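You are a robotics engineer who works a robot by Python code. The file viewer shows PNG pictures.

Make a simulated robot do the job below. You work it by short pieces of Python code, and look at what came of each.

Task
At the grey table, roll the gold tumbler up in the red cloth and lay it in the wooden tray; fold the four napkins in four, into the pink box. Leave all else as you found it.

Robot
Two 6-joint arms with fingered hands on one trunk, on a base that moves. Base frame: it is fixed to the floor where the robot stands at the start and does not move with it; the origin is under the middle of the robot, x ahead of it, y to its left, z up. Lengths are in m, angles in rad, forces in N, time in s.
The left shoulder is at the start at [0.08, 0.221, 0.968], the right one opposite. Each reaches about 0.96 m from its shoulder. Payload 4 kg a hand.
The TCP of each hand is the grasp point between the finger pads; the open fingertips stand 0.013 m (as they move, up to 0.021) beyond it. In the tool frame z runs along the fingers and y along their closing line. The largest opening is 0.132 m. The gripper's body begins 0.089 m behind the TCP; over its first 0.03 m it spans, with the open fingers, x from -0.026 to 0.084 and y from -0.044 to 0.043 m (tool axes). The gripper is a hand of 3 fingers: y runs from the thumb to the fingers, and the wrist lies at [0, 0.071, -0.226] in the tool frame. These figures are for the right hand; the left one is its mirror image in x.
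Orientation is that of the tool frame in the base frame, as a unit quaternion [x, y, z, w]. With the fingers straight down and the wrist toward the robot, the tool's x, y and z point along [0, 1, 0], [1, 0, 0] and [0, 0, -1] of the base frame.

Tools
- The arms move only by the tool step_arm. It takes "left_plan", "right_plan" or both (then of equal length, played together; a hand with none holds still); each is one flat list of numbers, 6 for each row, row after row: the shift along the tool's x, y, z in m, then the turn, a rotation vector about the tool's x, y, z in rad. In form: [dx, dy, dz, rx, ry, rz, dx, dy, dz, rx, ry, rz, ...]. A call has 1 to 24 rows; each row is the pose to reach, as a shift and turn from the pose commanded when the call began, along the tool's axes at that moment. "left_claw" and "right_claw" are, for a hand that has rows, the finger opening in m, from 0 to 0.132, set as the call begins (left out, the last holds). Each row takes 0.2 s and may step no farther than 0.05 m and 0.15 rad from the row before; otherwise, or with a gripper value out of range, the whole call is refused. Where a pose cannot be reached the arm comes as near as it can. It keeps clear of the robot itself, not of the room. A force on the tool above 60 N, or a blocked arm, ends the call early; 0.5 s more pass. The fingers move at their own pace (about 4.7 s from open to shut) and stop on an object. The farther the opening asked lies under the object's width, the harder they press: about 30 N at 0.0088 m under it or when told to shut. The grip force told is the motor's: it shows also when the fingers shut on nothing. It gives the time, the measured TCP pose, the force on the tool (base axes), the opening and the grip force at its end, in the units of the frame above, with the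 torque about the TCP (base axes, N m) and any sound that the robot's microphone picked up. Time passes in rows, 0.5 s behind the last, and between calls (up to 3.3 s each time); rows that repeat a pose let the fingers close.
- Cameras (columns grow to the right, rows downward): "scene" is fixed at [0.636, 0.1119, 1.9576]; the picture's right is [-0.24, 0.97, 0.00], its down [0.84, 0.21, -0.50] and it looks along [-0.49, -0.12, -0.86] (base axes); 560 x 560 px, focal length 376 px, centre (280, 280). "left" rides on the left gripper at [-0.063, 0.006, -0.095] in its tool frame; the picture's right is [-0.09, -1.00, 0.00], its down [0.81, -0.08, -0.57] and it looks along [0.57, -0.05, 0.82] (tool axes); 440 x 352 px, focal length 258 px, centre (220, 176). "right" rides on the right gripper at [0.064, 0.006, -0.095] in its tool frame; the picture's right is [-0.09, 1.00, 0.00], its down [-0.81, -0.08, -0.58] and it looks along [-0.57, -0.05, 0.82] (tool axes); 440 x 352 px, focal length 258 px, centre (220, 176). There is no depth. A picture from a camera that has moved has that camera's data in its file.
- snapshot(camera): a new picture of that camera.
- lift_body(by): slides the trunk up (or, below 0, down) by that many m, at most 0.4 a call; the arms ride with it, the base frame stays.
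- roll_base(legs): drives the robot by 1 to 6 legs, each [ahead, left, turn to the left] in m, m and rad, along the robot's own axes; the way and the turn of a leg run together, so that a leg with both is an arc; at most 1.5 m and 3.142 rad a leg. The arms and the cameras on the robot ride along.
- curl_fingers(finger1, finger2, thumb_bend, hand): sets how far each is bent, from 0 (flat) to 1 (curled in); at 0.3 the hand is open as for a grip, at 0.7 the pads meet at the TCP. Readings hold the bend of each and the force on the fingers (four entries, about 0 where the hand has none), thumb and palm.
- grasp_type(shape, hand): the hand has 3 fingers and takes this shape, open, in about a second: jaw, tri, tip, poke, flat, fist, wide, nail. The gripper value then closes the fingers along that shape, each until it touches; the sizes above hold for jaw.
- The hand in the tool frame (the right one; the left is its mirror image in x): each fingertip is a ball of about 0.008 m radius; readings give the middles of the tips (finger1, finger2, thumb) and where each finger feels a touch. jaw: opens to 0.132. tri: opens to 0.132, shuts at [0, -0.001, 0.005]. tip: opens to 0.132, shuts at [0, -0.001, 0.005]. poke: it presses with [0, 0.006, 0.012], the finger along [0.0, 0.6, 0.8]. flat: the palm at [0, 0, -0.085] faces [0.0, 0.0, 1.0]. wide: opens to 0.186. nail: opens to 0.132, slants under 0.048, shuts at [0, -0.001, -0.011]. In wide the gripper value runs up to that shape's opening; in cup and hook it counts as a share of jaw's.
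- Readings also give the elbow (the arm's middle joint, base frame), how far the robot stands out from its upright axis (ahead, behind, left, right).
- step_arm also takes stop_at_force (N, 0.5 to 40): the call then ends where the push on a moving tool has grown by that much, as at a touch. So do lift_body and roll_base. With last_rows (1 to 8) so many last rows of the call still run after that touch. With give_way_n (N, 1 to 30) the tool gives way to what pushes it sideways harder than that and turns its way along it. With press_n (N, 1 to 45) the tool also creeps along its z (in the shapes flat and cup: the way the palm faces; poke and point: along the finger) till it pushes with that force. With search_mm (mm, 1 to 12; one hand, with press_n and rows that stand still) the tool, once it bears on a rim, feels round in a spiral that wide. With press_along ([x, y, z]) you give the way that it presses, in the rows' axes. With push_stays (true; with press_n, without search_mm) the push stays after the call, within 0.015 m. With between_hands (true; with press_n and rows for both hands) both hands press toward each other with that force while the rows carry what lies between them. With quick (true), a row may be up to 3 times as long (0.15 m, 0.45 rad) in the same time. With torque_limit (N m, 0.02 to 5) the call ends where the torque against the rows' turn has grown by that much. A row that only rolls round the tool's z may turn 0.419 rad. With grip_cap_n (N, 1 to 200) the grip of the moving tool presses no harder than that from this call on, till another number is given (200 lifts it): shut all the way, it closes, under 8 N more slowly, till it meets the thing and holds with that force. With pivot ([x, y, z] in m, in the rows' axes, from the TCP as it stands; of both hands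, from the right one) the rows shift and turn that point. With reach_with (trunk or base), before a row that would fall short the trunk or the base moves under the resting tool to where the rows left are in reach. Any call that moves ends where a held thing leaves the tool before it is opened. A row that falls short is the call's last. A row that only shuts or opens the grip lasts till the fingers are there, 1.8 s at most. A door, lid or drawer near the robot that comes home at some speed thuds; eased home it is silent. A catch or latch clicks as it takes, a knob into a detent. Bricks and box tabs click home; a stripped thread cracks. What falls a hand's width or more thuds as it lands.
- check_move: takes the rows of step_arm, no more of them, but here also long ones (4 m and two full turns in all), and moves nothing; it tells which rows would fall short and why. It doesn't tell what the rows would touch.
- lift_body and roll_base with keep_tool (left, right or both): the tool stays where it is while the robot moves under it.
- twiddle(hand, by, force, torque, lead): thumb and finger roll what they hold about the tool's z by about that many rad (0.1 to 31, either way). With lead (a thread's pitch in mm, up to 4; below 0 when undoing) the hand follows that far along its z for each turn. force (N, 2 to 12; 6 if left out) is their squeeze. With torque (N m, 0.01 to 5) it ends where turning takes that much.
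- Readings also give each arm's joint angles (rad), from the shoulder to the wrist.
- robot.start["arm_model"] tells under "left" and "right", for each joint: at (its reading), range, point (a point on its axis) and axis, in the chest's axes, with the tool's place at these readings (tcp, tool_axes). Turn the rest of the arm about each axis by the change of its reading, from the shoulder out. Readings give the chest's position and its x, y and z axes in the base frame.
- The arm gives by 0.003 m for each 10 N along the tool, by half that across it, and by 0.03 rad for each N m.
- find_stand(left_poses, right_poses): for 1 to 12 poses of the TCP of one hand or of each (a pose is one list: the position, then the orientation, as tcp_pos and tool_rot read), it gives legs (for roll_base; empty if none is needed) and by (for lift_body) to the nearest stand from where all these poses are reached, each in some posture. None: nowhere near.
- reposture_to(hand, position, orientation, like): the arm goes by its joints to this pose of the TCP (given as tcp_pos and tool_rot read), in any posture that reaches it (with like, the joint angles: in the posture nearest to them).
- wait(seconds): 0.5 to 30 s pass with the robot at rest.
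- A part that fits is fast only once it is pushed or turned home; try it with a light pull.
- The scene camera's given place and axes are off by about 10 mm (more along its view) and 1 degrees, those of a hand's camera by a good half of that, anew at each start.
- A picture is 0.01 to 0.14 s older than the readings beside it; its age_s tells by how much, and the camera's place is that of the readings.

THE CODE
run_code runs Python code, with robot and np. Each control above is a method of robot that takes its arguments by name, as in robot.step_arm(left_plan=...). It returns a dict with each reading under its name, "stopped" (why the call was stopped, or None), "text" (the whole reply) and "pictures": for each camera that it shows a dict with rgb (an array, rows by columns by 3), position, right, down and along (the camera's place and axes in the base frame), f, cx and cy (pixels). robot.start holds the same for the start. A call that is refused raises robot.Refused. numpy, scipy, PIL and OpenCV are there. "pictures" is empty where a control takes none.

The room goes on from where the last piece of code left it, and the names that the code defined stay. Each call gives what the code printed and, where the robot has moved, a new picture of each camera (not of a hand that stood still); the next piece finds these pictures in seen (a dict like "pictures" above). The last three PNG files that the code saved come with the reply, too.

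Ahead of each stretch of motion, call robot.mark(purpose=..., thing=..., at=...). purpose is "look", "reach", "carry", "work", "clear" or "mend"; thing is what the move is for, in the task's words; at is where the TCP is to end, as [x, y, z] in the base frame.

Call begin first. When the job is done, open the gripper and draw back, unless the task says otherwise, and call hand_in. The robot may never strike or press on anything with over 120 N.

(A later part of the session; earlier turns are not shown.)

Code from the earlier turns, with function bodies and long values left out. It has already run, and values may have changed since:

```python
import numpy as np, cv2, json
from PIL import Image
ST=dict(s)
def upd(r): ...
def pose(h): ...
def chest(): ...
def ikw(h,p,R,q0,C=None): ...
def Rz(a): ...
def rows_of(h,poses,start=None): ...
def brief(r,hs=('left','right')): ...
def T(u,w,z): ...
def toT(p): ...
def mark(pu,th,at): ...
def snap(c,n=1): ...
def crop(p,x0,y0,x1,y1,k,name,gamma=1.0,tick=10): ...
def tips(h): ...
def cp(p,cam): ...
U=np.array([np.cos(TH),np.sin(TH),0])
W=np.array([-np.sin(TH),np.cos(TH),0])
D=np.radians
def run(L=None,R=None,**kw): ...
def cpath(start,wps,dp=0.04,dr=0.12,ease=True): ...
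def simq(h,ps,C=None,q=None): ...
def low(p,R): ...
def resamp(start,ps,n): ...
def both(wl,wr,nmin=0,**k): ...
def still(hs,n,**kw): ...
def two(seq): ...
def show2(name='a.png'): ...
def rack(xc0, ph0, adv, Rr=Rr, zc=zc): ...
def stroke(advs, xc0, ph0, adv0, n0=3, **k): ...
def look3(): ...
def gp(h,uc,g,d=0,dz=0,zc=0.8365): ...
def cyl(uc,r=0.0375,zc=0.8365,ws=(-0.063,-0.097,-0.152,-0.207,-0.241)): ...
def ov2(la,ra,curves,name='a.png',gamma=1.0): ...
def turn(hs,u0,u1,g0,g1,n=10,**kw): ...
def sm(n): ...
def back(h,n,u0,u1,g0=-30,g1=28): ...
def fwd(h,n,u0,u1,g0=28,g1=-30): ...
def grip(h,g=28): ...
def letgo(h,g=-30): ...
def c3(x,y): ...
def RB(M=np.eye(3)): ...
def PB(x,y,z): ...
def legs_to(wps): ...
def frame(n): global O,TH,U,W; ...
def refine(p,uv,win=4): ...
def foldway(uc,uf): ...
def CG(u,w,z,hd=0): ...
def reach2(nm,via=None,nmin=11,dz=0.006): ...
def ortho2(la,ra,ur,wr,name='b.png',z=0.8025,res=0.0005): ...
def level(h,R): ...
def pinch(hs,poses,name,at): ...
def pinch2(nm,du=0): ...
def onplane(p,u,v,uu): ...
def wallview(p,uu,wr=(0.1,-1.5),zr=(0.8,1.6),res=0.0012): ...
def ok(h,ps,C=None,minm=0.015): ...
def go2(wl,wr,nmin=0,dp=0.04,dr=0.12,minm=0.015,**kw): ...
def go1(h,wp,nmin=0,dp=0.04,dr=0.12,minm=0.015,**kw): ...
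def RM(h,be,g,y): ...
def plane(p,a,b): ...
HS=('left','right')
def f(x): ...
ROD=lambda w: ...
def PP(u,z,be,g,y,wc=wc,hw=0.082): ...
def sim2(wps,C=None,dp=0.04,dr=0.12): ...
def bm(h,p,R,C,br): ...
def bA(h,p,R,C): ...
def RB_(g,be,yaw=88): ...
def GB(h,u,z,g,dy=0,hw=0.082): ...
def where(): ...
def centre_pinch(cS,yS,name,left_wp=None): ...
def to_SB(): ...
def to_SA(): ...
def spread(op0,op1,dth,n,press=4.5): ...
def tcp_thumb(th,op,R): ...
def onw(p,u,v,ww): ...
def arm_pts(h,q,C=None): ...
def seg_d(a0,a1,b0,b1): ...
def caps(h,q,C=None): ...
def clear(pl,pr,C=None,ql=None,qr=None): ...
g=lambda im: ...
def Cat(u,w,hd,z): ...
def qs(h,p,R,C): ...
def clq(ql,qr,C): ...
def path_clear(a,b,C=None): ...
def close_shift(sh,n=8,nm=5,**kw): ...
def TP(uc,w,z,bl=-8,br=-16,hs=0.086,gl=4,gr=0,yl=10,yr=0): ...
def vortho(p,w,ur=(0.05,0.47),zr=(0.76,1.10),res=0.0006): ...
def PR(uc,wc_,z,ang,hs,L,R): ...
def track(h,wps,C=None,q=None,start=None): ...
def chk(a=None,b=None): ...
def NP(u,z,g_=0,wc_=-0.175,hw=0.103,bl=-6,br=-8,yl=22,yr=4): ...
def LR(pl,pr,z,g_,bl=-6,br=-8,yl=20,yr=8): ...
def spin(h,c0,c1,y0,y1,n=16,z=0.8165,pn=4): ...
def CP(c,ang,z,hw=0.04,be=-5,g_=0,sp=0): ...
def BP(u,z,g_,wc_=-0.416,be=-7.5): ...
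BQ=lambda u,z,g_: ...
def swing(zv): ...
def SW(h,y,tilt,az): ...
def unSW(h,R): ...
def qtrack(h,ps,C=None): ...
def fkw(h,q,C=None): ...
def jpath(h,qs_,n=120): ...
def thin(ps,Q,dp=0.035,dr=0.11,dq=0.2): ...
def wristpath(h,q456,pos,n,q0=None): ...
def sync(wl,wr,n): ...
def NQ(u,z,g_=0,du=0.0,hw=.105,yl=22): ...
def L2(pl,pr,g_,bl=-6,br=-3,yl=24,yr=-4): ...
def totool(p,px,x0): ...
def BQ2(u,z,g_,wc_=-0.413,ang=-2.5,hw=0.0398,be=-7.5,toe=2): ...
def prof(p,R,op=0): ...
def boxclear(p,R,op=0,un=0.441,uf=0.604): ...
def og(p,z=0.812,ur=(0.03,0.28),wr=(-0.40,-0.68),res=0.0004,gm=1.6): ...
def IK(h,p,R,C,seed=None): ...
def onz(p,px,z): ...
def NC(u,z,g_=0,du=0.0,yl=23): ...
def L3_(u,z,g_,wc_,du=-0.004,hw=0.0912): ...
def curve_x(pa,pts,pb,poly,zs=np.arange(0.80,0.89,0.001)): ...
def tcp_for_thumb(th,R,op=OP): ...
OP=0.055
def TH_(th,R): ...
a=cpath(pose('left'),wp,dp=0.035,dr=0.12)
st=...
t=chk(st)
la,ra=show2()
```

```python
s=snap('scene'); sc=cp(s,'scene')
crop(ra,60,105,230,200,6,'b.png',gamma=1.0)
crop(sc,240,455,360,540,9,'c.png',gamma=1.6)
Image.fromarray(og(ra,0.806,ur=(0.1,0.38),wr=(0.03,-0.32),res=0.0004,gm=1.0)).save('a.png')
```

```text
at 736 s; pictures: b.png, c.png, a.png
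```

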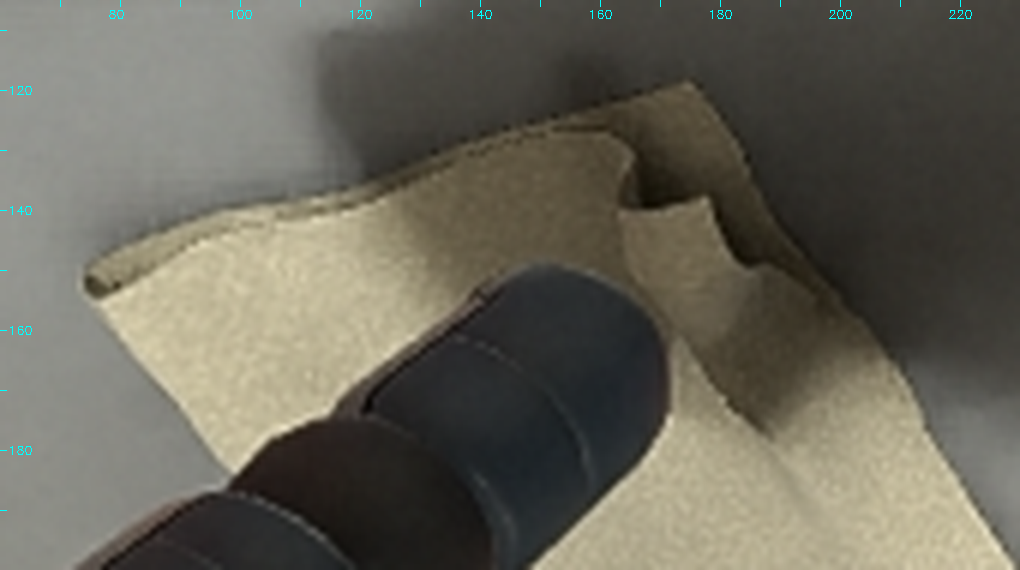

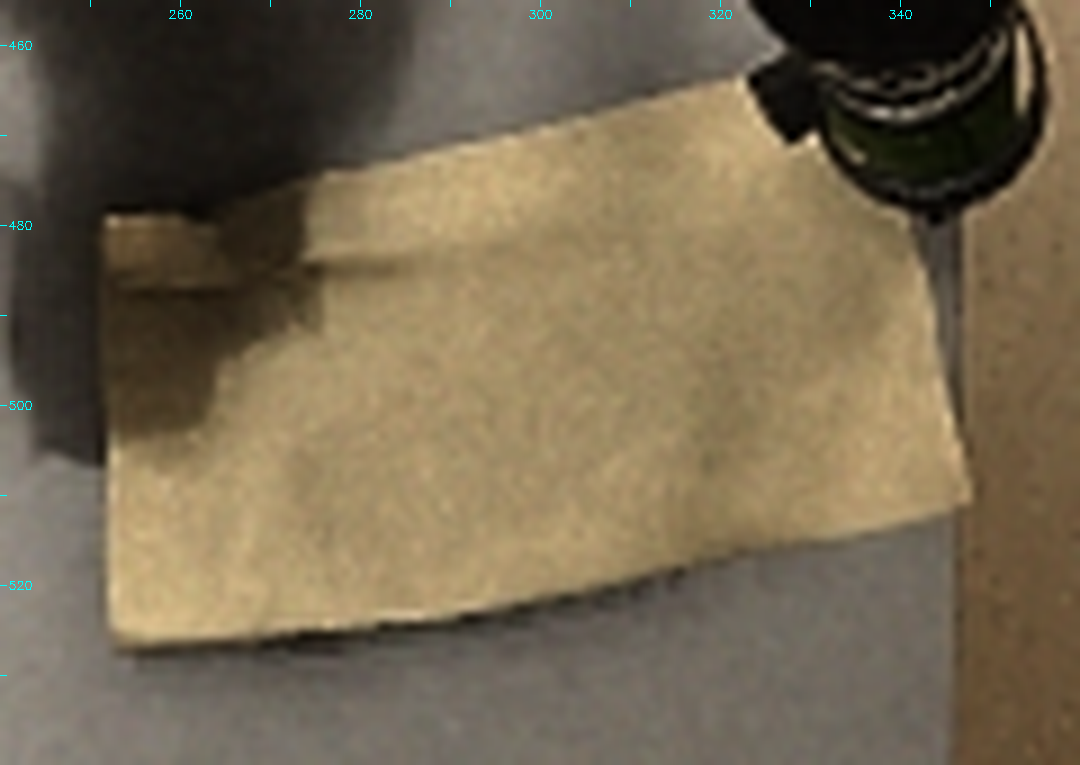

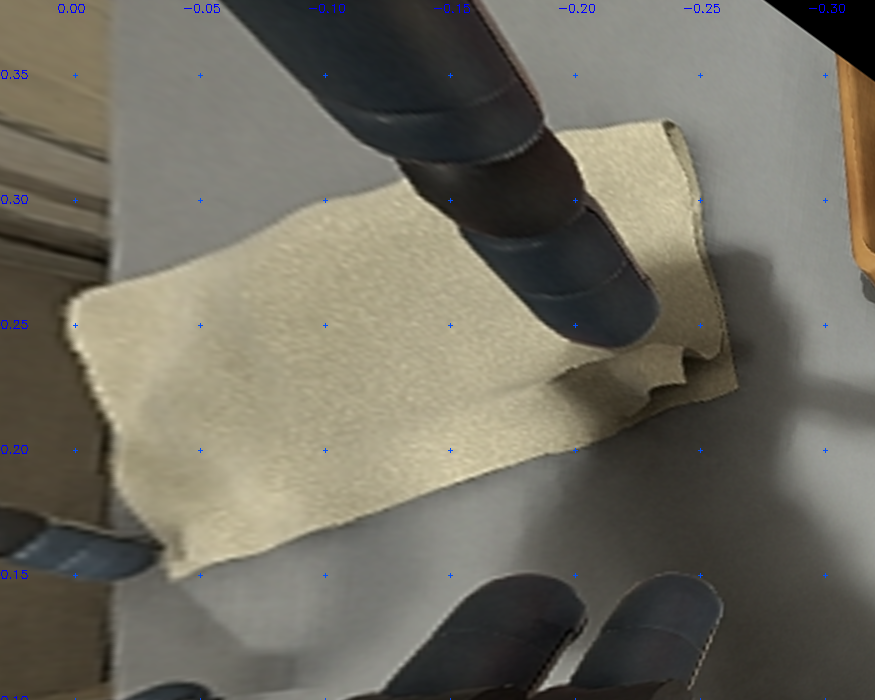

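```python
C0=chest()
def Cz(z): p,Rm=chest(); p=p.copy(); p[2]=z; return (p,Rm)
def spinpath(c0,c1,y0,y1,n=18,z=0.8165):
    R0_=RM('left',0,0,y0); pl=[]
    for i in range(0,n+1):
        s=i/n; s=0.25*(1-np.cos(np.pi*s))+0.5*s; k=np.clip((s-0.42)/0.58,0,1); k=k*k*(3-2*k)
        pl.append((T(*(np.array(c0)*(1-k)+np.array(c1)*k),z),Rz(D(y1-y0)*s)@R0_))
    return pl
LAY=[(0.40,1.005,6),(0.50,1.0,17),(0.555,0.98,27),(0.562,0.963,29),(0.575,0.95,31),(0.565,0.935,32),(0.54,0.907,33),(0.512,0.883,33),(0.492,0.866,32),(0.478,0.871,33)]
for cz in(1.30,1.33,1.36,1.40,1.45):
    C=Cz(cz); print('chest',cz)
    pl=spinpath((0.243,-0.135),(0.283,-0.222),95,-5)
    q,m=IK('left',*pl[0],C); print('  spin',m,simq('left',pl,C,q))
    P=CP((0.283,-0.222),5,0.8185,0.041,-6); ql,ml=IK('left',*P['left'],C); qr,mr=IK('right',*P['right'],C); print('  pinch',ml,mr,round(clq(ql,qr,C),3),ql.round(2),qr.round(2))
    P=CP((0.30,-0.25),3,1.0,0.041,-6); ql,ml=IK('left',*P['left'],C); qr,mr=IK('right',*P['right'],C); print('  lift',ml,mr,round(clq(ql,qr,C),3),ql.round(2),qr.round(2))
    for toe in(2,10,16,22):
        o=[]
        for u,z,g_ in LAY:
            P=BQ2(u,z,g_,wc_=-0.54,toe=toe); ql,ml=IK('left',*P['left'],C); qr,mr=IK('right',*P['right'],C); o.append((ml,mr,round(clq(ql,qr,C),3)))
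        o=np.array(o); print('  toe',toe,'L',o[:,0].tolist(),'R',o[:,1].tolist(),'cl',o[:,2].min())
```

```text
chest 1.3
  spin -1 n 19 err 0.0584 margin 0.00 maxdq 0.09 qend [-0.35 -0.16  2.19 -0.18 -1.35 -2.89]
  pinch 0.16 0.5 0.008 [-0.19 -0.22  2.24 -0.1  -1.33 -2.84] [-0.74  0.07  1.95 -0.33 -1.39 -2.5 ]
  lift 0.05 0.11 0.008 [-0.26  0.2   2.45 -0.13 -1.95 -2.88] [-0.66  0.34  2.21 -0.32 -1.89 -2.7 ]
  toe 2 L [0.41, 0.45, 0.53, 0.58, 0.63, 0.67, 0.74, 0.8, 0.82, 0.83] R [-1.0, -1.0, -1.0, -1.0, -1.0, -1.0, -1.0, -1.0, -1.0, -1.0] cl 0.011
  toe 10 L [0.41, 0.45, 0.53, 0.58, 0.63, 0.67, 0.74, 0.8, 0.82, 0.83] R [0.03, 0.03, 0.04, 0.04, 0.05, 0.05, 0.06, 0.07, 0.07, 0.07] cl -0.006
  toe 16 L [0.41, 0.45, 0.53, 0.58, 0.63, 0.67, 0.74, 0.8, 0.82, 0.83] R [0.11, 0.12, 0.16, 0.18, 0.2, 0.22, 0.25, 0.28, 0.29, 0.29] cl -0.023
  toe 22 L [0.41, 0.45, 0.53, 0.58, 0.63, 0.67, 0.74, 0.8, 0.82, 0.83] R [0.18, 0.22, 0.28, 0.32, 0.35, 0.38, 0.42, 0.46, 0.48, 0.48] cl -0.042
chest 1.33
  spin -1 n 19 err 0.0324 margin 0.00 maxdq 0.09 qend [-0.35 -0.19  2.12 -0.18 -1.26 -2.88]
  pinch 0.17 0.53 0.008 [-0.19 -0.24  2.17 -0.1  -1.24 -2.83] [-0.74  0.05  1.89 -0.34 -1.31 -2.47]
  lift 0.13 0.2 0.008 [-0.26  0.12  2.43 -0.13 -1.85 -2.87] [-0.66  0.28  2.19 -0.31 -1.81 -2.68]
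  toe 2 L [0.47, 0.48, 0.58, 0.64, 0.7, 0.75, 0.83, 0.89, 0.91, 0.92] R [-1.0, -1.0, -1.0, -1.0, -1.0, -1.0, -1.0, -1.0, -1.0, -1.0] cl 0.011
  toe 10 L [0.47, 0.48, 0.58, 0.64, 0.7, 0.75, 0.83, 0.89, 0.91, 0.92] R [0.03, 0.03, 0.04, 0.05, 0.06, 0.06, 0.07, 0.08, 0.08, 0.09] cl -0.006
  toe 16 L [0.47, 0.48, 0.58, 0.64, 0.7, 0.75, 0.83, 0.89, 0.91, 0.92] R [0.12, 0.14, 0.18, 0.2, 0.23, 0.25, 0.29, 0.32, 0.33, 0.34] cl -0.023
  toe 22 L [0.47, 0.48, 0.58, 0.64, 0.7, 0.75, 0.83, 0.89, 0.91, 0.92] R [0.2, 0.24, 0.31, 0.35, 0.39, 0.42, 0.48, 0.53, 0.54, 0.55] cl -0.042
chest 1.36
  spin -1 n 19 err 0.0072 margin 0.00 maxdq 0.10 qend [-0.35 -0.21  2.05 -0.19 -1.17 -2.86]
  pinch 0.18 0.56 0.008 [-0.19 -0.26  2.1  -0.11 -1.14 -2.82] [-0.74  0.03  1.82 -0.35 -1.23 -2.44]
  lift 0.15 0.28 0.008 [-0.26  0.05  2.39 -0.12 -1.74 -2.86] [-0.66  0.22  2.16 -0.31 -1.73 -2.65]
  toe 2 L [0.5, 0.52, 0.63, 0.7, 0.78, 0.83, 0.93, 0.99, 1.02, 1.02] R [-1.0, -1.0, -1.0, -1.0, -1.0, -1.0, -1.0, -1.0, -1.0, -1.0] cl 0.011
  toe 10 L [0.5, 0.52, 0.63, 0.7, 0.78, 0.83, 0.93, 0.99, 1.02, 1.02] R [0.03, 0.04, 0.05, 0.06, 0.07, 0.08, 0.09, 0.1, 0.1, 0.11] cl -0.006
  toe 16 L [0.5, 0.52, 0.63, 0.7, 0.78, 0.83, 0.93, 0.99, 1.02, 1.02] R [0.12, 0.15, 0.2, 0.23, 0.26, 0.29, 0.34, 0.37, 0.39, 0.4] cl -0.023
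  toe 22 L [0.5, 0.52, 0.63, 0.7, 0.78, 0.83, 0.93, 0.99, 1.02, 1.02] R [0.21, 0.26, 0.35, 0.39, 0.44, 0.48, 0.55, 0.6, 0.62, 0.63] cl -0.042
chest 1.4
  spin 0.07 n 19 err 0.0000 margin 0.07 maxdq 0.10 qend [-0.35 -0.22  1.94 -0.2  -1.06 -2.83]
  pinch 0.2 0.6 0.008 [-0.19 -0.27  1.99 -0.11 -1.03 -2.8 ] [-0.74  0.02  1.71 -0.37 -1.12 -2.4 ]
  lift 0.16 0.39 0.008 [-0.26 -0.04  2.34 -0.12 -1.61 -2.84] [-0.66  0.15  2.11 -0.31 -1.61 -2.61]
  toe 2 L [0.54, 0.57, 0.72, 0.81, 0.91, 0.98, 1.03, 1.07, 1.09, 1.11] R [-1.0, -1.0, -1.0, -1.0, -1.0, -1.0, -1.0, -1.0, -1.0, -1.0] cl 0.006
  toe 10 L [0.54, 0.57, 0.72, 0.81, 0.91, 0.98, 1.03, 1.07, 1.09, 1.11] R [0.03, 0.04, 0.06, 0.07, 0.08, 0.1, 0.12, 0.14, 0.14, 0.14] cl -0.006
  toe 16 L [0.54, 0.57, 0.72, 0.81, 0.91, 0.98, 1.03, 1.07, 1.09, 1.11] R [0.14, 0.17, 0.24, 0.27, 0.32, 0.35, 0.42, 0.47, 0.49, 0.51] cl -0.023
  toe 22 L [0.54, 0.57, 0.72, 0.81, 0.91, 0.98, 1.03, 1.07, 1.09, 1.11] R [0.24, 0.29, 0.4, 0.46, 0.52, 0.57, 0.66, 0.73, 0.75, 0.77] cl -0.042
chest 1.45
  spin 0.18 n 19 err 0.0000 margin 0.18 maxdq 0.10 qend [-0.35 -0.21  1.8  -0.22 -0.91 -2.8 ]
  pinch 0.22 0.67 0.008 [-0.19 -0.27  1.84 -0.13 -0.88 -2.78] [-0.74  0.02  1.56 -0.4  -0.99 -2.34]
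  lift 0.18 0.43 0.008 [-0.26 -0.11  2.25 -0.12 -1.44 -2.82] [-0.66  0.09  2.03 -0.31 -1.47 -2.57]
  toe 2 L [0.59, 0.64, 0.86, 0.94, 0.82, 0.81, 0.82, 0.85, 0.87, 0.95] R [-1.0, -1.0, -1.0, -1.0, -1.0, -1.0, -1.0, -1.0, -1.0, -1.0] cl -0.003
  toe 10 L [0.59, 0.64, 0.86, 0.94, 0.82, 0.81, 0.82, 0.85, 0.87, 0.95] R [0.03, 0.04, 0.07, 0.09, 0.12, 0.14, 0.18, 0.22, 0.23, 0.24] cl -0.006
  toe 16 L [0.59, 0.64, 0.86, 0.94, 0.82, 0.81, 0.82, 0.85, 0.87, 0.95] R [0.15, 0.19, 0.29, 0.34, 0.41, 0.47, 0.58, 0.67, 0.71, 0.73] cl -0.023
  toe 22 L [0.59, 0.64, 0.86, 0.94, 0.82, 0.81, 0.82, 0.85, 0.87, 0.95] R [0.27, 0.34, 0.49, 0.56, 0.65, 0.72, 0.85, 0.95, 0.99, 1.01] cl -0.042
at 736 s; pictures: none, as the robot has not moved
```

```python
def BQ3(u,z,g_,wc_=-0.542,ang=-4,hw=0.0398,bel=-7.5,ber=-7.5,yl=-10,yr=14):
    P=CP((u,wc_-0.04*(u-0.5)),ang,z,hw,0,g_)
    return {'left':(P['left'][0],RM('left',bel,g_,yl)),'right':(P['right'][0],RM('right',ber,g_,yr))}
for cz in(1.41,1.452):
    C=Cz(cz); print('chest',cz)
    for yl,yr,bel,ber in[(-10,14,-7.5,-7.5),(-12,14,-7.5,-7.5),(-13,15,-7.5,-7.5),(-10,12,-11,-4),(-10,12,-14,0),(-8,10,-14,0),(-12,14,-11,-4),(-12,14,-4,-11)]:
        o=[]
        for u,z,g_ in LAY:
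            P=BQ3(u,z,g_,yl=yl,yr=yr,bel=bel,ber=ber); ql,ml=IK('left',*P['left'],C); qr,mr=IK('right',*P['right'],C); o.append((ml,mr,round(clq(ql,qr,C),3),ql[4],qr[4]))
        o=np.array(o); print('  ',yl,yr,bel,ber,'L',o[:,0].min(),'R',o[:,1].tolist(),'cl',o[:,2].min(),'q5',np.abs(o[:,3]).min().round(2),np.abs(o[:,4]).min().round(2))
```

```text
chest 1.41
   -10 14 -7.5 -7.5 L 0.41 R [0.06, 0.07, 0.11, 0.13, 0.15, 0.17, 0.21, 0.24, 0.25, 0.26] cl 0.006 q5 0.46 0.38
   -12 14 -7.5 -7.5 L 0.37 R [0.06, 0.07, 0.11, 0.13, 0.15, 0.17, 0.21, 0.24, 0.25, 0.26] cl 0.01 q5 0.43 0.38
   -13 15 -7.5 -7.5 L 0.34 R [0.08, 0.1, 0.14, 0.16, 0.19, 0.22, 0.26, 0.31, 0.32, 0.33] cl 0.01 q5 0.41 0.38
   -10 12 -11 -4 L 0.4 R [0.02, 0.04, 0.09, 0.12, 0.15, 0.17, 0.22, 0.26, 0.28, 0.29] cl 0.01 q5 0.41 0.39
   -10 12 -14 0 L 0.39 R [0.02, 0.06, 0.14, 0.18, 0.23, 0.27, 0.34, 0.4, 0.43, 0.44] cl 0.007 q5 0.36 0.44
   -8 10 -14 0 L 0.44 R [-1.0, 0.01, 0.08, 0.11, 0.15, 0.18, 0.24, 0.3, 0.32, 0.33] cl 0.007 q5 0.39 0.41
   -12 14 -11 -4 L 0.35 R [0.05, 0.09, 0.15, 0.18, 0.23, 0.26, 0.32, 0.38, 0.4, 0.41] cl 0.01 q5 0.37 0.41
   -12 14 -4 -11 L 0.37 R [0.06, 0.06, 0.06, 0.07, 0.07, 0.08, 0.08, 0.09, 0.08, 0.08] cl 0.01 q5 0.48 0.35
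chest 1.452
   -10 14 -7.5 -7.5 L 0.45 R [0.06, 0.08, 0.13, 0.16, 0.2, 0.23, 0.3, 0.36, 0.38, 0.39] cl 0.006 q5 0.39 0.26
   -12 14 -7.5 -7.5 L 0.41 R [0.06, 0.08, 0.13, 0.16, 0.2, 0.23, 0.3, 0.36, 0.38, 0.39] cl 0.01 q5 0.35 0.26
   -13 15 -7.5 -7.5 L 0.38 R [0.08, 0.11, 0.17, 0.2, 0.25, 0.29, 0.37, 0.44, 0.46, 0.48] cl 0.01 q5 0.33 0.27
   -10 12 -11 -4 L 0.44 R [0.03, 0.06, 0.12, 0.15, 0.2, 0.24, 0.32, 0.4, 0.42, 0.44] cl 0.01 q5 0.32 0.28
   -10 12 -14 0 L 0.42 R [0.03, 0.08, 0.19, 0.24, 0.31, 0.37, 0.48, 0.58, 0.62, 0.64] cl 0.007 q5 0.27 0.34
   -8 10 -14 0 L 0.47 R [-1.0, 0.04, 0.12, 0.16, 0.22, 0.27, 0.37, 0.46, 0.49, 0.51] cl 0.007 q5 0.31 0.31
   -12 14 -11 -4 L 0.39 R [0.07, 0.11, 0.19, 0.24, 0.3, 0.35, 0.45, 0.54, 0.57, 0.59] cl 0.01 q5 0.28 0.31
   -12 14 -4 -11 L 0.41 R [0.05, 0.06, 0.06, 0.07, 0.08, 0.09, 0.11, 0.11, 0.11, 0.11] cl 0.01 q5 0.41 0.23
at 736 s; pictures: none, as the robot has not moved
```

```python
cC=(0.243,-0.135)
p0,R0=pose('left')
wl=[(p0+np.array([0,0,0.03])+0.008*U,R0),(T(0.19,-0.09,0.92),RM('left',2,-6,62)),(T(*cC,0.972),RM('left',0,0,95))]
wr=[(T(0.20,-0.345,0.97),RM('right',-12,5,3)),(T(0.22,-0.38,1.02),RM('right',-14,10,6))]
a,b=both(wl,wr,dp=0.04,dr=0.13); print(len(a)); ok('left',a); ok('right',b); t=chk(a,b); print(path_clear(a,b))
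C=Cz(1.432); pl=spinpath(cC,(0.283,-0.222),95,-6); q,m=IK('left',*pl[0],C); print(simq('left',pl,C,q))
qr,_=IK('right',T(0.22,-0.38,0.90),RM('right',-14,10,6),C); o=[]
for p,R in pl: q,_=ikw('left',p,R,q,C); o.append(round(clq(q,qr,C),3))
print(o)
```

```text
10
left n 10 err 0.0000 margin 0.06 maxdq 0.19 qend [-0.29 -0.13  1.88 -0.7  -1.94 -1.39]
right n 10 err 0.0000 margin 0.37 maxdq 0.05 qend [-0.64 -0.43  2.19 -0.47 -0.98 -2.23]
every row is in reach
left fingertips at the last pose, as now bent (base frame): [[0.595, 0.12, 0.967], [0.618, 0.126, 0.967], [0.592, 0.194, 0.968]]
right fingertips at the last pose, as now bent (base frame): [[0.578, -0.099, 1.007], [0.577, -0.075, 1.013], [0.634, -0.087, 1.021]]
[0.165 0.162 0.153 0.144 0.136 0.131 0.127 0.123 0.119 0.118]
n 19 err 0.0000 margin 0.14 maxdq 0.10 qend [-0.35 -0.22  1.85 -0.19 -0.96 -2.84]
[np.float64(0.113), np.float64(0.112), np.float64(0.111), np.float64(0.11), np.float64(0.109), np.float64(0.11), np.float64(0.111), np.float64(0.114), np.float64(0.119), np.float64(0.12), np.float64(0.116), np.float64(0.11), np.float64(0.103), np.float64(0.097), np.float64(0.092), np.float64(0.09), np.float64(0.091), np.float64(0.091), np.float64(0.093)]
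at 736 s; pictures: scene
```

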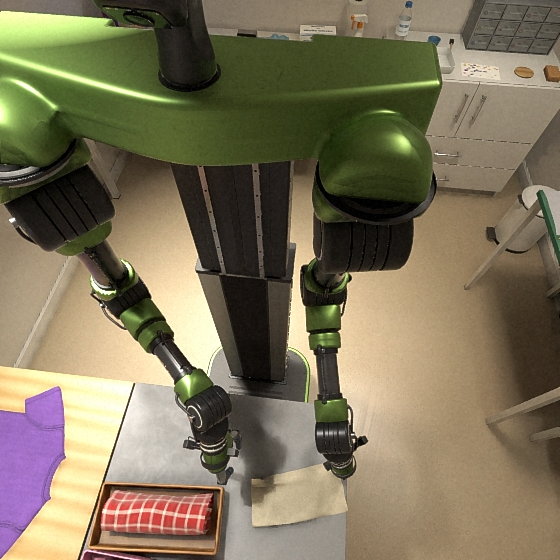

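```python
assert 'every row' in t
mark('reach','cream napkin',T(*cC,0.8165))
r=run(L=a,R=b,left_claw=0.132)
r=upd(robot.lift_body(by=-0.12)); brief(r,HS); where()
print(toT(tips('left')).round(4).tolist())
la,ra=show2()
s=snap('scene'); sc=cp(s,'scene')
Image.fromarray(np.hstack([og(la,0.806,ur=(0.1,0.38),wr=(0.03,-0.32),res=0.0004,gm=1.5),og(ra,0.806,ur=(0.1,0.38),wr=(0.03,-0.32),res=0.0004,gm=1.0)])).save('b.png')
```

```text
t 738.7 stopped None base [0.2316, -0.0822, 0.108] chest [0.2348, -0.0826, 1.5522] {}
  left [0.5992, 0.1569, 0.9717] [0.995, 0.099, -0.001, -0.002] F [-0.8, -0.9, 0.0] open 0.1308 grip 0.1 q [-0.291, -0.136, 0.0, 1.881, -0.7, -1.948, -1.391]
  right [0.6048, -0.0883, 1.0198] [0.712, -0.687, -0.022, -0.147] F [-0.2, -0.9, -0.7] open 0.0414 grip 0.1 q [-0.646, -0.44, 0.0, 2.197, -0.482, -0.977, -2.224]
t 740.6 stopped None base [0.2316, -0.0822, 0.108] chest [0.2348, -0.0826, 1.4326] {}
  left [0.5994, 0.157, 0.8532] [0.995, 0.099, -0.001, -0.002] F [-0.3, -1.0, 1.0] open 0.1308 grip 0.1 q [-0.29, -0.136, 0.0, 1.885, -0.7, -1.95, -1.395]
  right [0.6044, -0.0886, 0.9004] [0.712, -0.687, -0.022, -0.147] F [0.2, -0.5, -1.0] open 0.0414 grip 0.0 q [-0.646, -0.442, 0.0, 2.199, -0.482, -0.977, -2.224]
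stand [-0.1498 -0.331 ] -0.38 chest z 1.433 [[0.243, -0.1355, 0.8532], [0.2199, -0.3801, 0.9004]]
[[0.2373, -0.2095, 0.8479], [0.2611, -0.2082, 0.8463], [0.2367, -0.0601, 0.8495]]
at 741 s; pictures: scene, right, left, a.png, b.png
```

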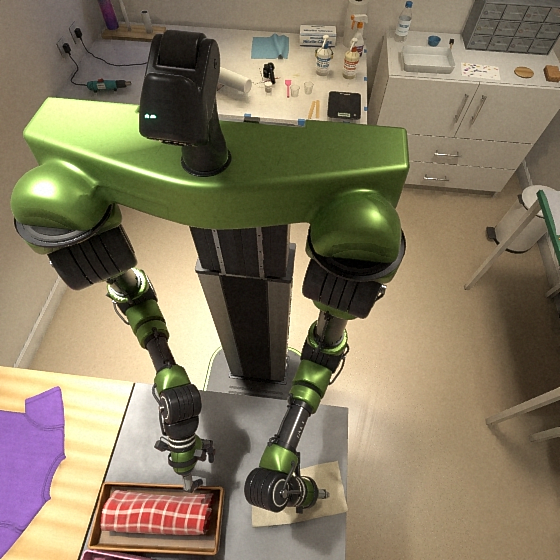

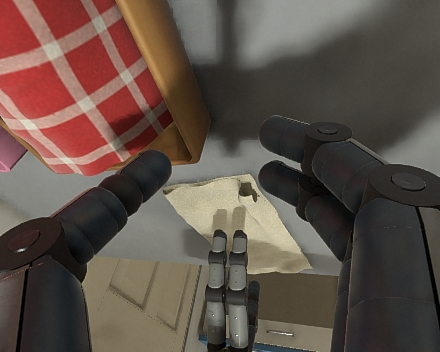

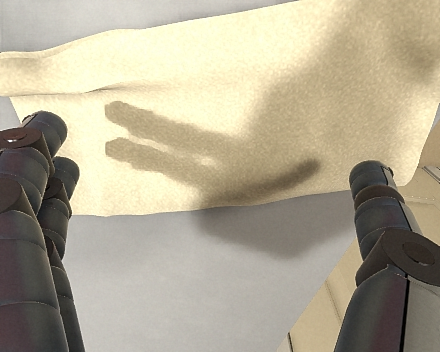

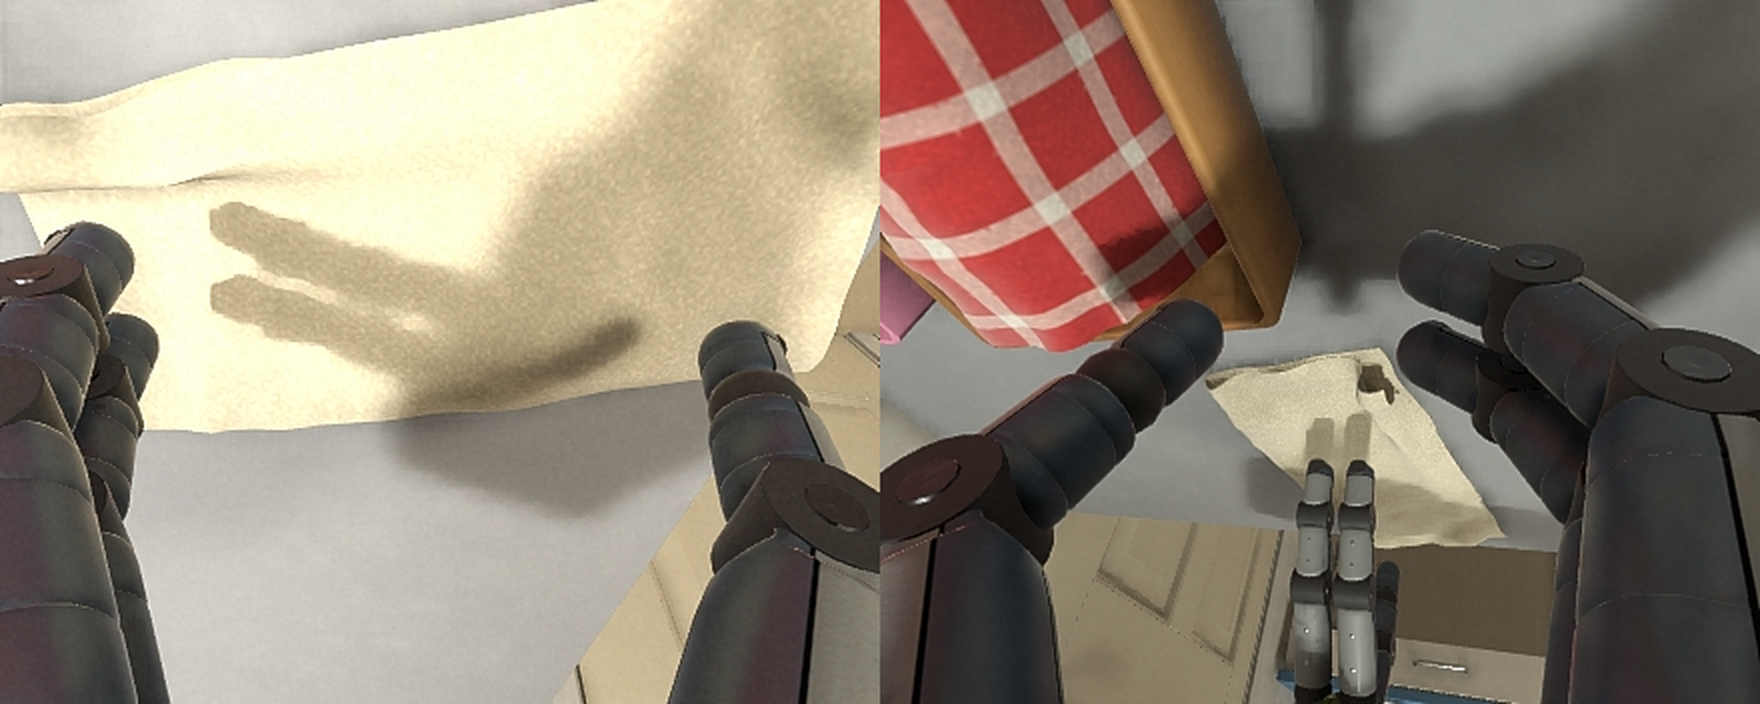

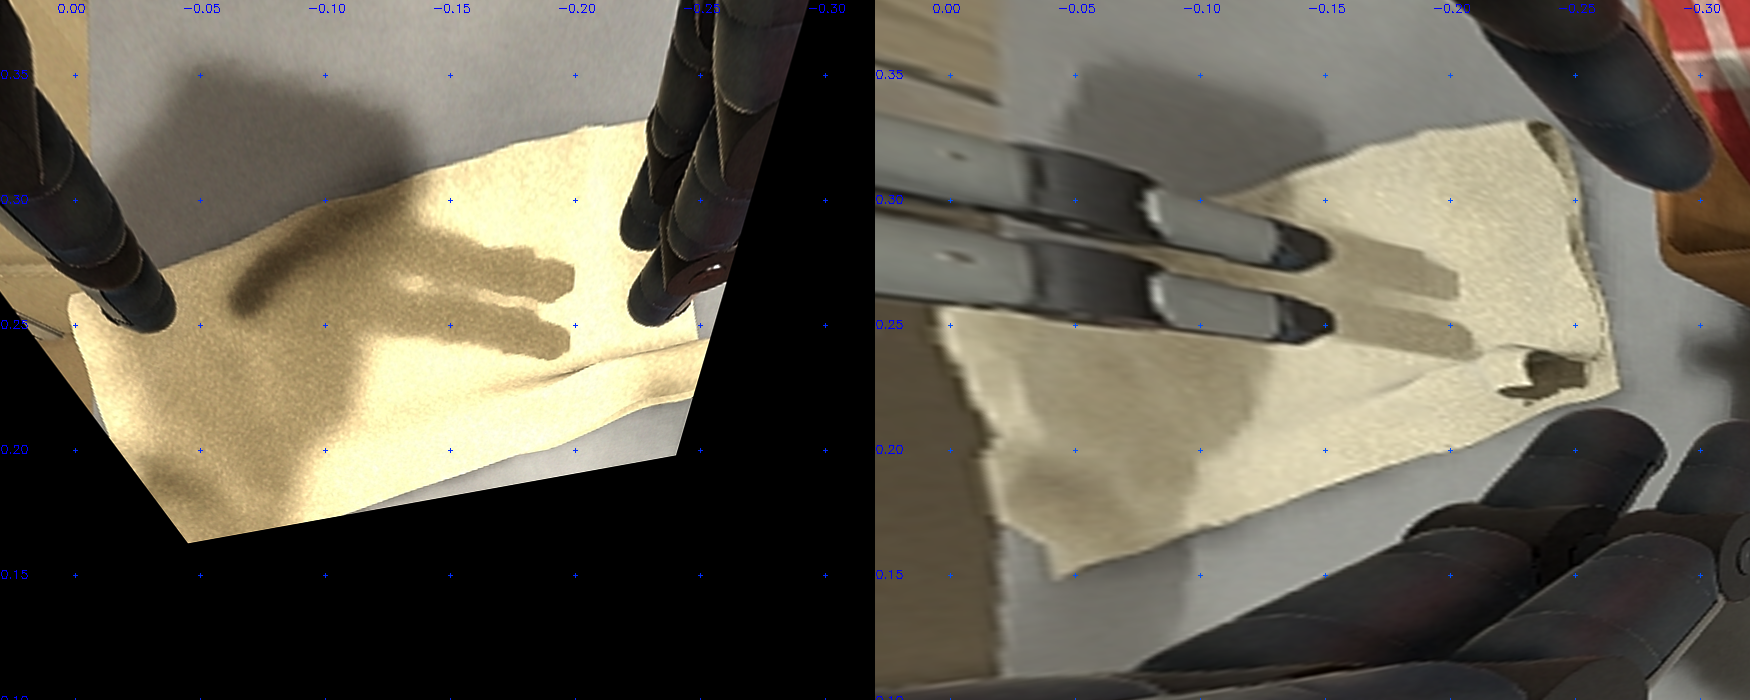

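```python
c0=np.array([0.247,-0.131]); c1=np.array([0.283,-0.222]); y0,y1=101,-5
R0_=level('left',RM('left',0,0,y0))
dn=[(T(*c0,0.838),level('left',RM('left',0,0,99))),(T(*c0,0.8245),R0_),(T(*c0,0.8165),R0_)]
def spl(zz,n=20):
    pl=[]
    for i in range(1,n+1):
        s=i/n; s=0.25*(1-np.cos(np.pi*s))+0.5*s; k=np.clip((s-0.42)/0.58,0,1); k=k*k*(3-2*k)
        pl.append((T(*(c0*(1-k)+c1*k),zz),Rz(D(y1-y0)*s)@R0_))
    return pl
assert ok('left',dn+spl(0.8165)); t=chk(dn+spl(0.8165)); assert 'every row' in t
mark('reach','cream napkin',dn[-1][0])
r=run(L=dn)
mark('work','cream napkin',T(*c1,0.8165))
r=still(['left'],3,press_n=4); print(toT(tips('left')).round(4).tolist())
pl=spl(pose('left')[0][2])
r=run(L=pl,press_n=4); print(toT(tips('left')).round(4).tolist())
la,ra=show2()
s=snap('scene'); sc=cp(s,'scene')
Image.fromarray(np.hstack([og(la,0.806,ur=(0.12,0.44),wr=(-0.1,-0.34),res=0.0004,gm=1.5),og(ra,0.806,ur=(0.12,0.44),wr=(-0.1,-0.34),res=0.0004,gm=1.0)])).save('b.png')
```

```text
left n 23 err 0.0000 margin 0.07 maxdq 0.10 qend [-0.35 -0.21  1.85 -0.2  -0.98 -2.82]
every row is in reach
left fingertips at the last pose, as now bent (base frame): [[0.575, 0.086, 0.811], [0.576, 0.062, 0.81], [0.724, 0.078, 0.811]]
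t 741.7 stopped None base [0.2316, -0.0822, 0.108] chest [0.2346, -0.0826, 1.4328] {}
  left [0.6031, 0.162, 0.8158] [0.988, 0.152, 0.0, 0.011] F [-0.4, -0.9, 1.0] open 0.1308 grip 0.0 q [-0.25, -0.117, 0.0, 1.761, -0.641, -1.904, -1.264]
t 742.4 stopped None base [0.2316, -0.0823, 0.108] chest [0.2345, -0.0828, 1.4328] {}
  left [0.6031, 0.1617, 0.8148] [0.988, 0.152, 0.0, 0.01] F [-0.1, -1.2, 2.4] open 0.1308 grip 0.0 q [-0.251, -0.115, 0.0, 1.756, -0.642, -1.904, -1.26]
[[0.2494, -0.2056, 0.8113], [0.273, -0.2017, 0.8096], [0.2329, -0.0571, 0.8093]]
t 747.1 stopped None base [0.2316, -0.0822, 0.108] chest [0.2342, -0.0827, 1.4328] {}
  left [0.6496, 0.0763, 0.814] [0.718, -0.697, -0.002, -0.002] F [-0.3, 1.0, 3.7] open 0.1313 grip 0.0 q [-0.358, -0.218, 0.0, 1.847, -0.218, -0.96, -2.805]
[[0.2116, -0.2033, 0.8091], [0.2091, -0.226, 0.8092], [0.3583, -0.2278, 0.8086]]
at 747 s; pictures: scene, left, a.png, b.png
```

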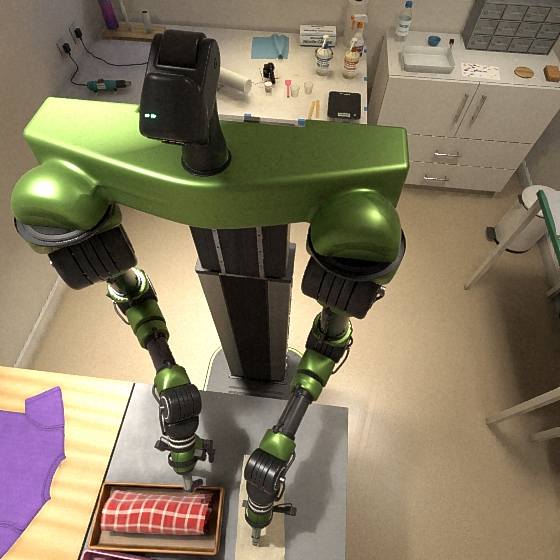

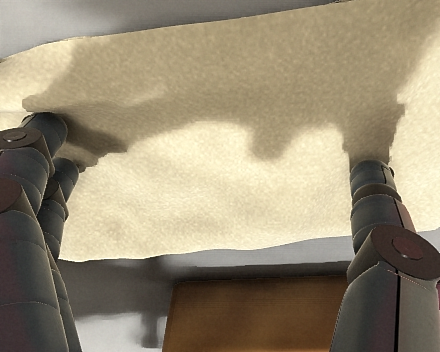

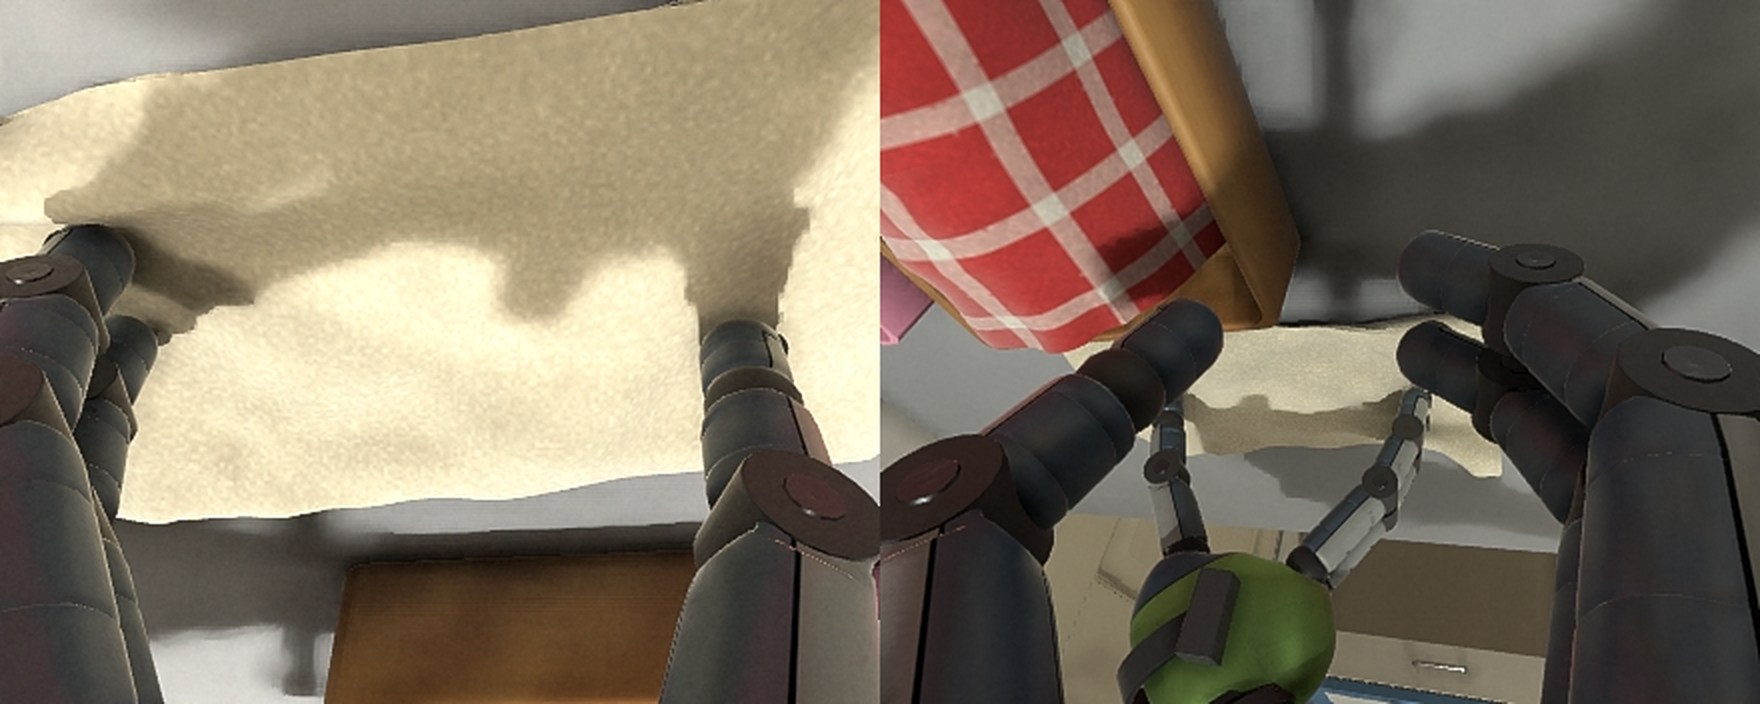

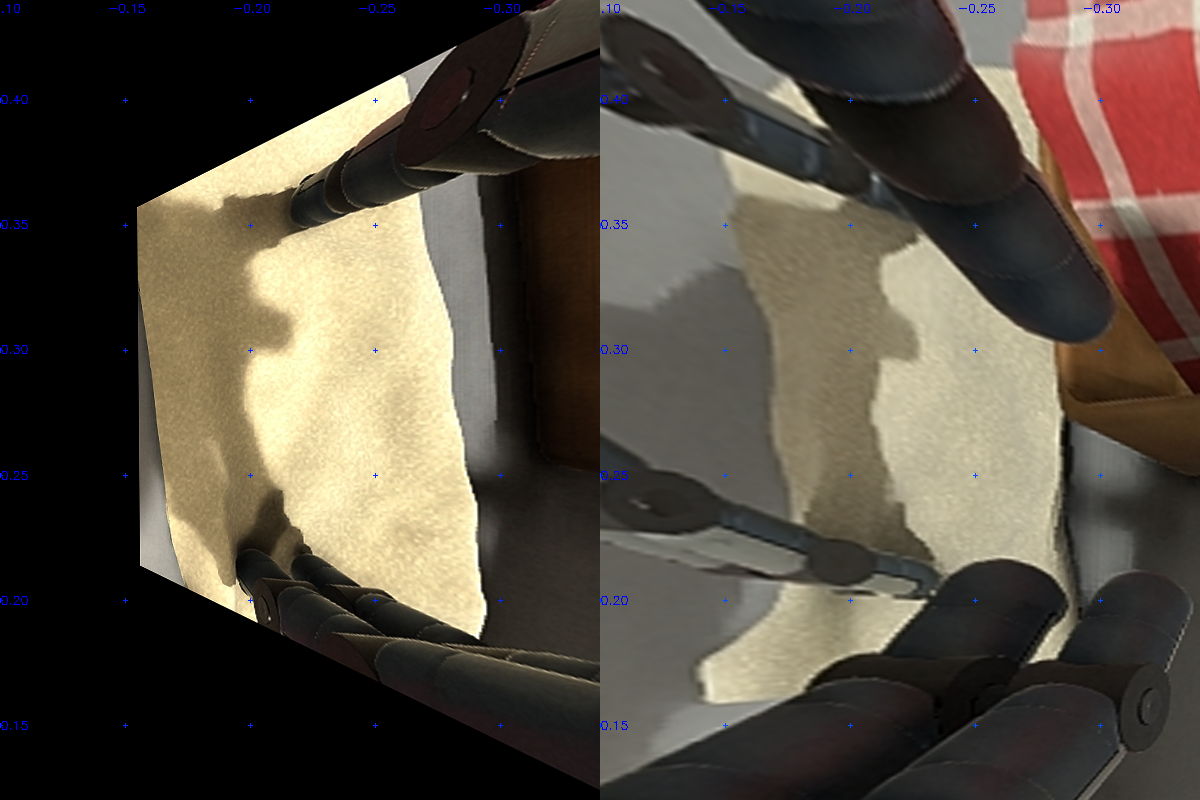

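```python
crop(sc,220,440,310,560,8,'a.png',gamma=1.3)
crop(ra,70,140,330,260,5,'b.png',gamma=1.0)
Image.fromarray(og(sc,0.804,ur=(0.12,0.44),wr=(-0.1,-0.34),res=0.0004,gm=1.2)).save('c.png')
```

```text
at 747 s; pictures: a.png, b.png, c.png
```

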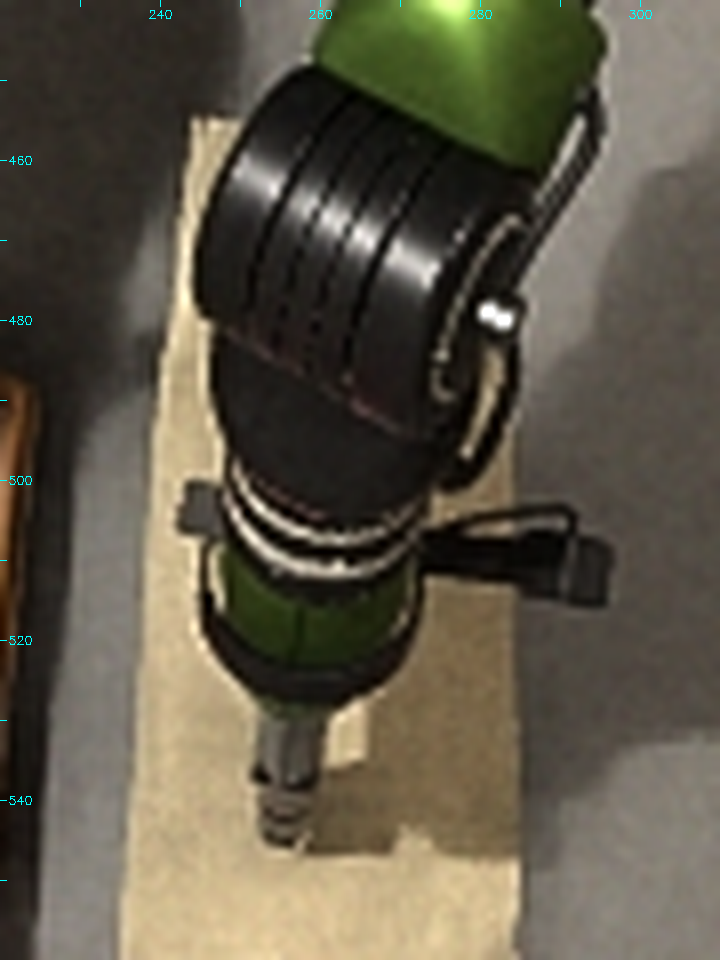

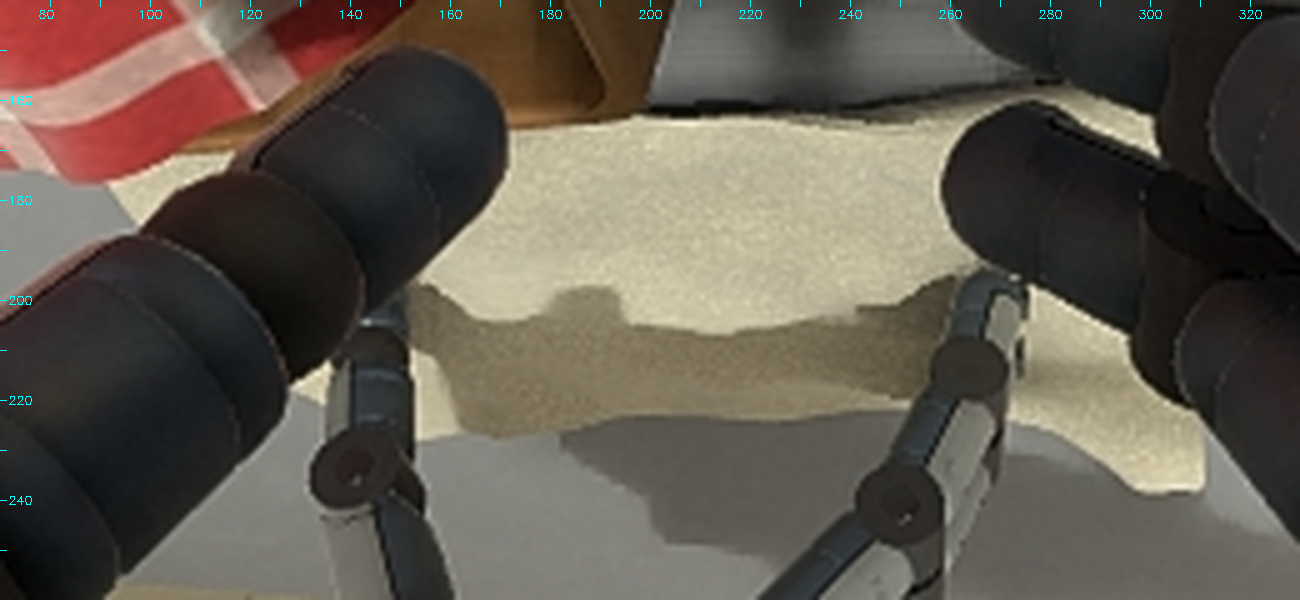

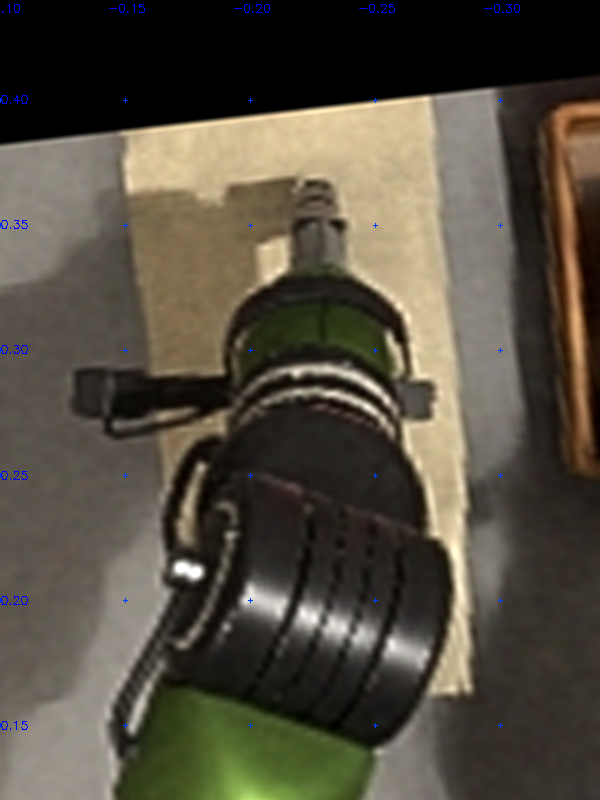

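```python
cc=(0.285,-0.2215); an=4
P=CP(cc,an,0.85,0.041,-6)
p0,R0=pose('left')
wl=[(p0+np.array([0,0,0.022]),R0),(P['left'][0]+np.array([0,0,0.006])-0.012*W,P['left'][1]),(P['left'][0]+np.array([0,0,0.004]),P['left'][1]),P['left']]
wr=[(T(0.222,-0.345,0.903),RM('right',-12,7,3)),(T(0.243,-0.292,0.897),RM('right',-9,3,-1)),(T(0.278,-0.268,0.874),RM('right',-7,0,-4)),P['right']]
a,b=sync(wl,wr,12); ok('left',a); ok('right',b); t=chk(a,b); print(path_clear(a,b))
```

```text
left n 12 err 0.0000 margin 0.17 maxdq 0.06 qend [-0.18 -0.26  1.98 -0.09 -1.02 -2.83]
right n 12 err 0.0000 margin 0.38 maxdq 0.07 qend [-0.74  0.02  1.7  -0.38 -1.13 -2.38]
every row is in reach
left fingertips at the last pose, as now bent (base frame): [[0.568, 0.114, 0.843], [0.573, 0.091, 0.845], [0.717, 0.13, 0.842]]
right fingertips at the last pose, as now bent (base frame): [[0.633, 0.021, 0.844], [0.629, 0.044, 0.847], [0.687, 0.043, 0.846]]
[0.081 0.069 0.055 0.045 0.039 0.033 0.026 0.02  0.016 0.012 0.009 0.008]
at 747 s; pictures: scene
```

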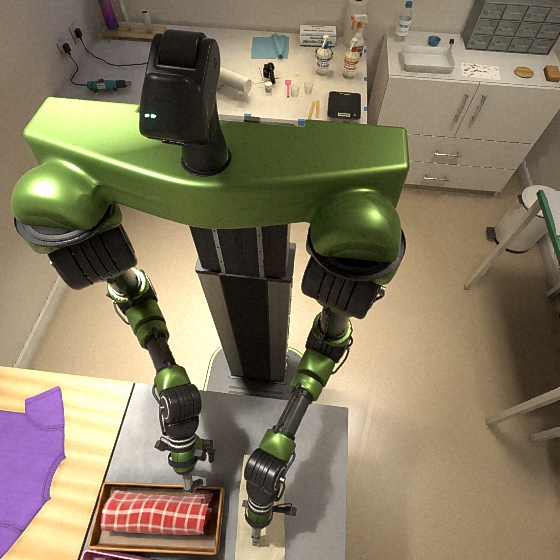

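```python
mark('reach','cream napkin',CP(cc,an,0.8165,0.041,-6)['left'][0])
r=run(L=a[:2],R=b[:2])
r=run(L=a[2:],R=b[2:],left_claw=0.04)
la,ra=show2()
s=snap('scene'); sc=cp(s,'scene')
Image.fromarray(np.hstack([og(la,0.805,ur=(0.12,0.44),wr=(-0.1,-0.34),res=0.0004,gm=1.5),og(ra,0.805,ur=(0.12,0.44),wr=(-0.1,-0.34),res=0.0004,gm=1.0),og(sc,0.804,ur=(0.12,0.44),wr=(-0.1,-0.34),res=0.0004,gm=1.2)])).save('b.png')
for h in HS: print(toT(tips(h)).round(4).tolist())
```

```text
t 747.9 stopped None base [0.2317, -0.0823, 0.108] chest [0.2349, -0.0822, 1.4328] {}
  left [0.6497, 0.0762, 0.8272] [0.717, -0.697, -0.004, 0.003] F [-0.2, 0.2, 0.0] open 0.131 grip 0.1 q [-0.354, -0.215, 0.0, 1.883, -0.206, -1.009, -2.82]
  right [0.6026, -0.0654, 0.9025] [0.721, -0.681, -0.032, -0.125] F [-0.2, -1.4, -0.7] open 0.0414 grip 0.1 q [-0.698, -0.374, 0.0, 2.175, -0.466, -1.066, -2.239]
t 750.5 stopped None base [0.2316, -0.0822, 0.108] chest [0.235, -0.0818, 1.4328] {}
  left [0.6428, 0.117, 0.8503] [0.769, -0.636, 0.039, 0.035] F [-0.2, 0.0, 1.0] open 0.0395 grip 0.0 q [-0.182, -0.269, 0.0, 1.991, -0.101, -1.026, -2.826]
  right [0.6586, 0.0368, 0.8505] [0.77, -0.636, -0.042, -0.034] F [0.4, -1.0, -0.3] open 0.0414 grip 0.1 q [-0.74, 0.017, 0.0, 1.714, -0.372, -1.127, -2.386]
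[[0.2525, -0.1711, 0.8431], [0.2549, -0.1948, 0.8466], [0.3105, -0.1787, 0.8461]]
[[0.2615, -0.2759, 0.8441], [0.2588, -0.251, 0.847], [0.3168, -0.2587, 0.8471]]
at 750 s; pictures: scene, right, left, a.png, b.png
```

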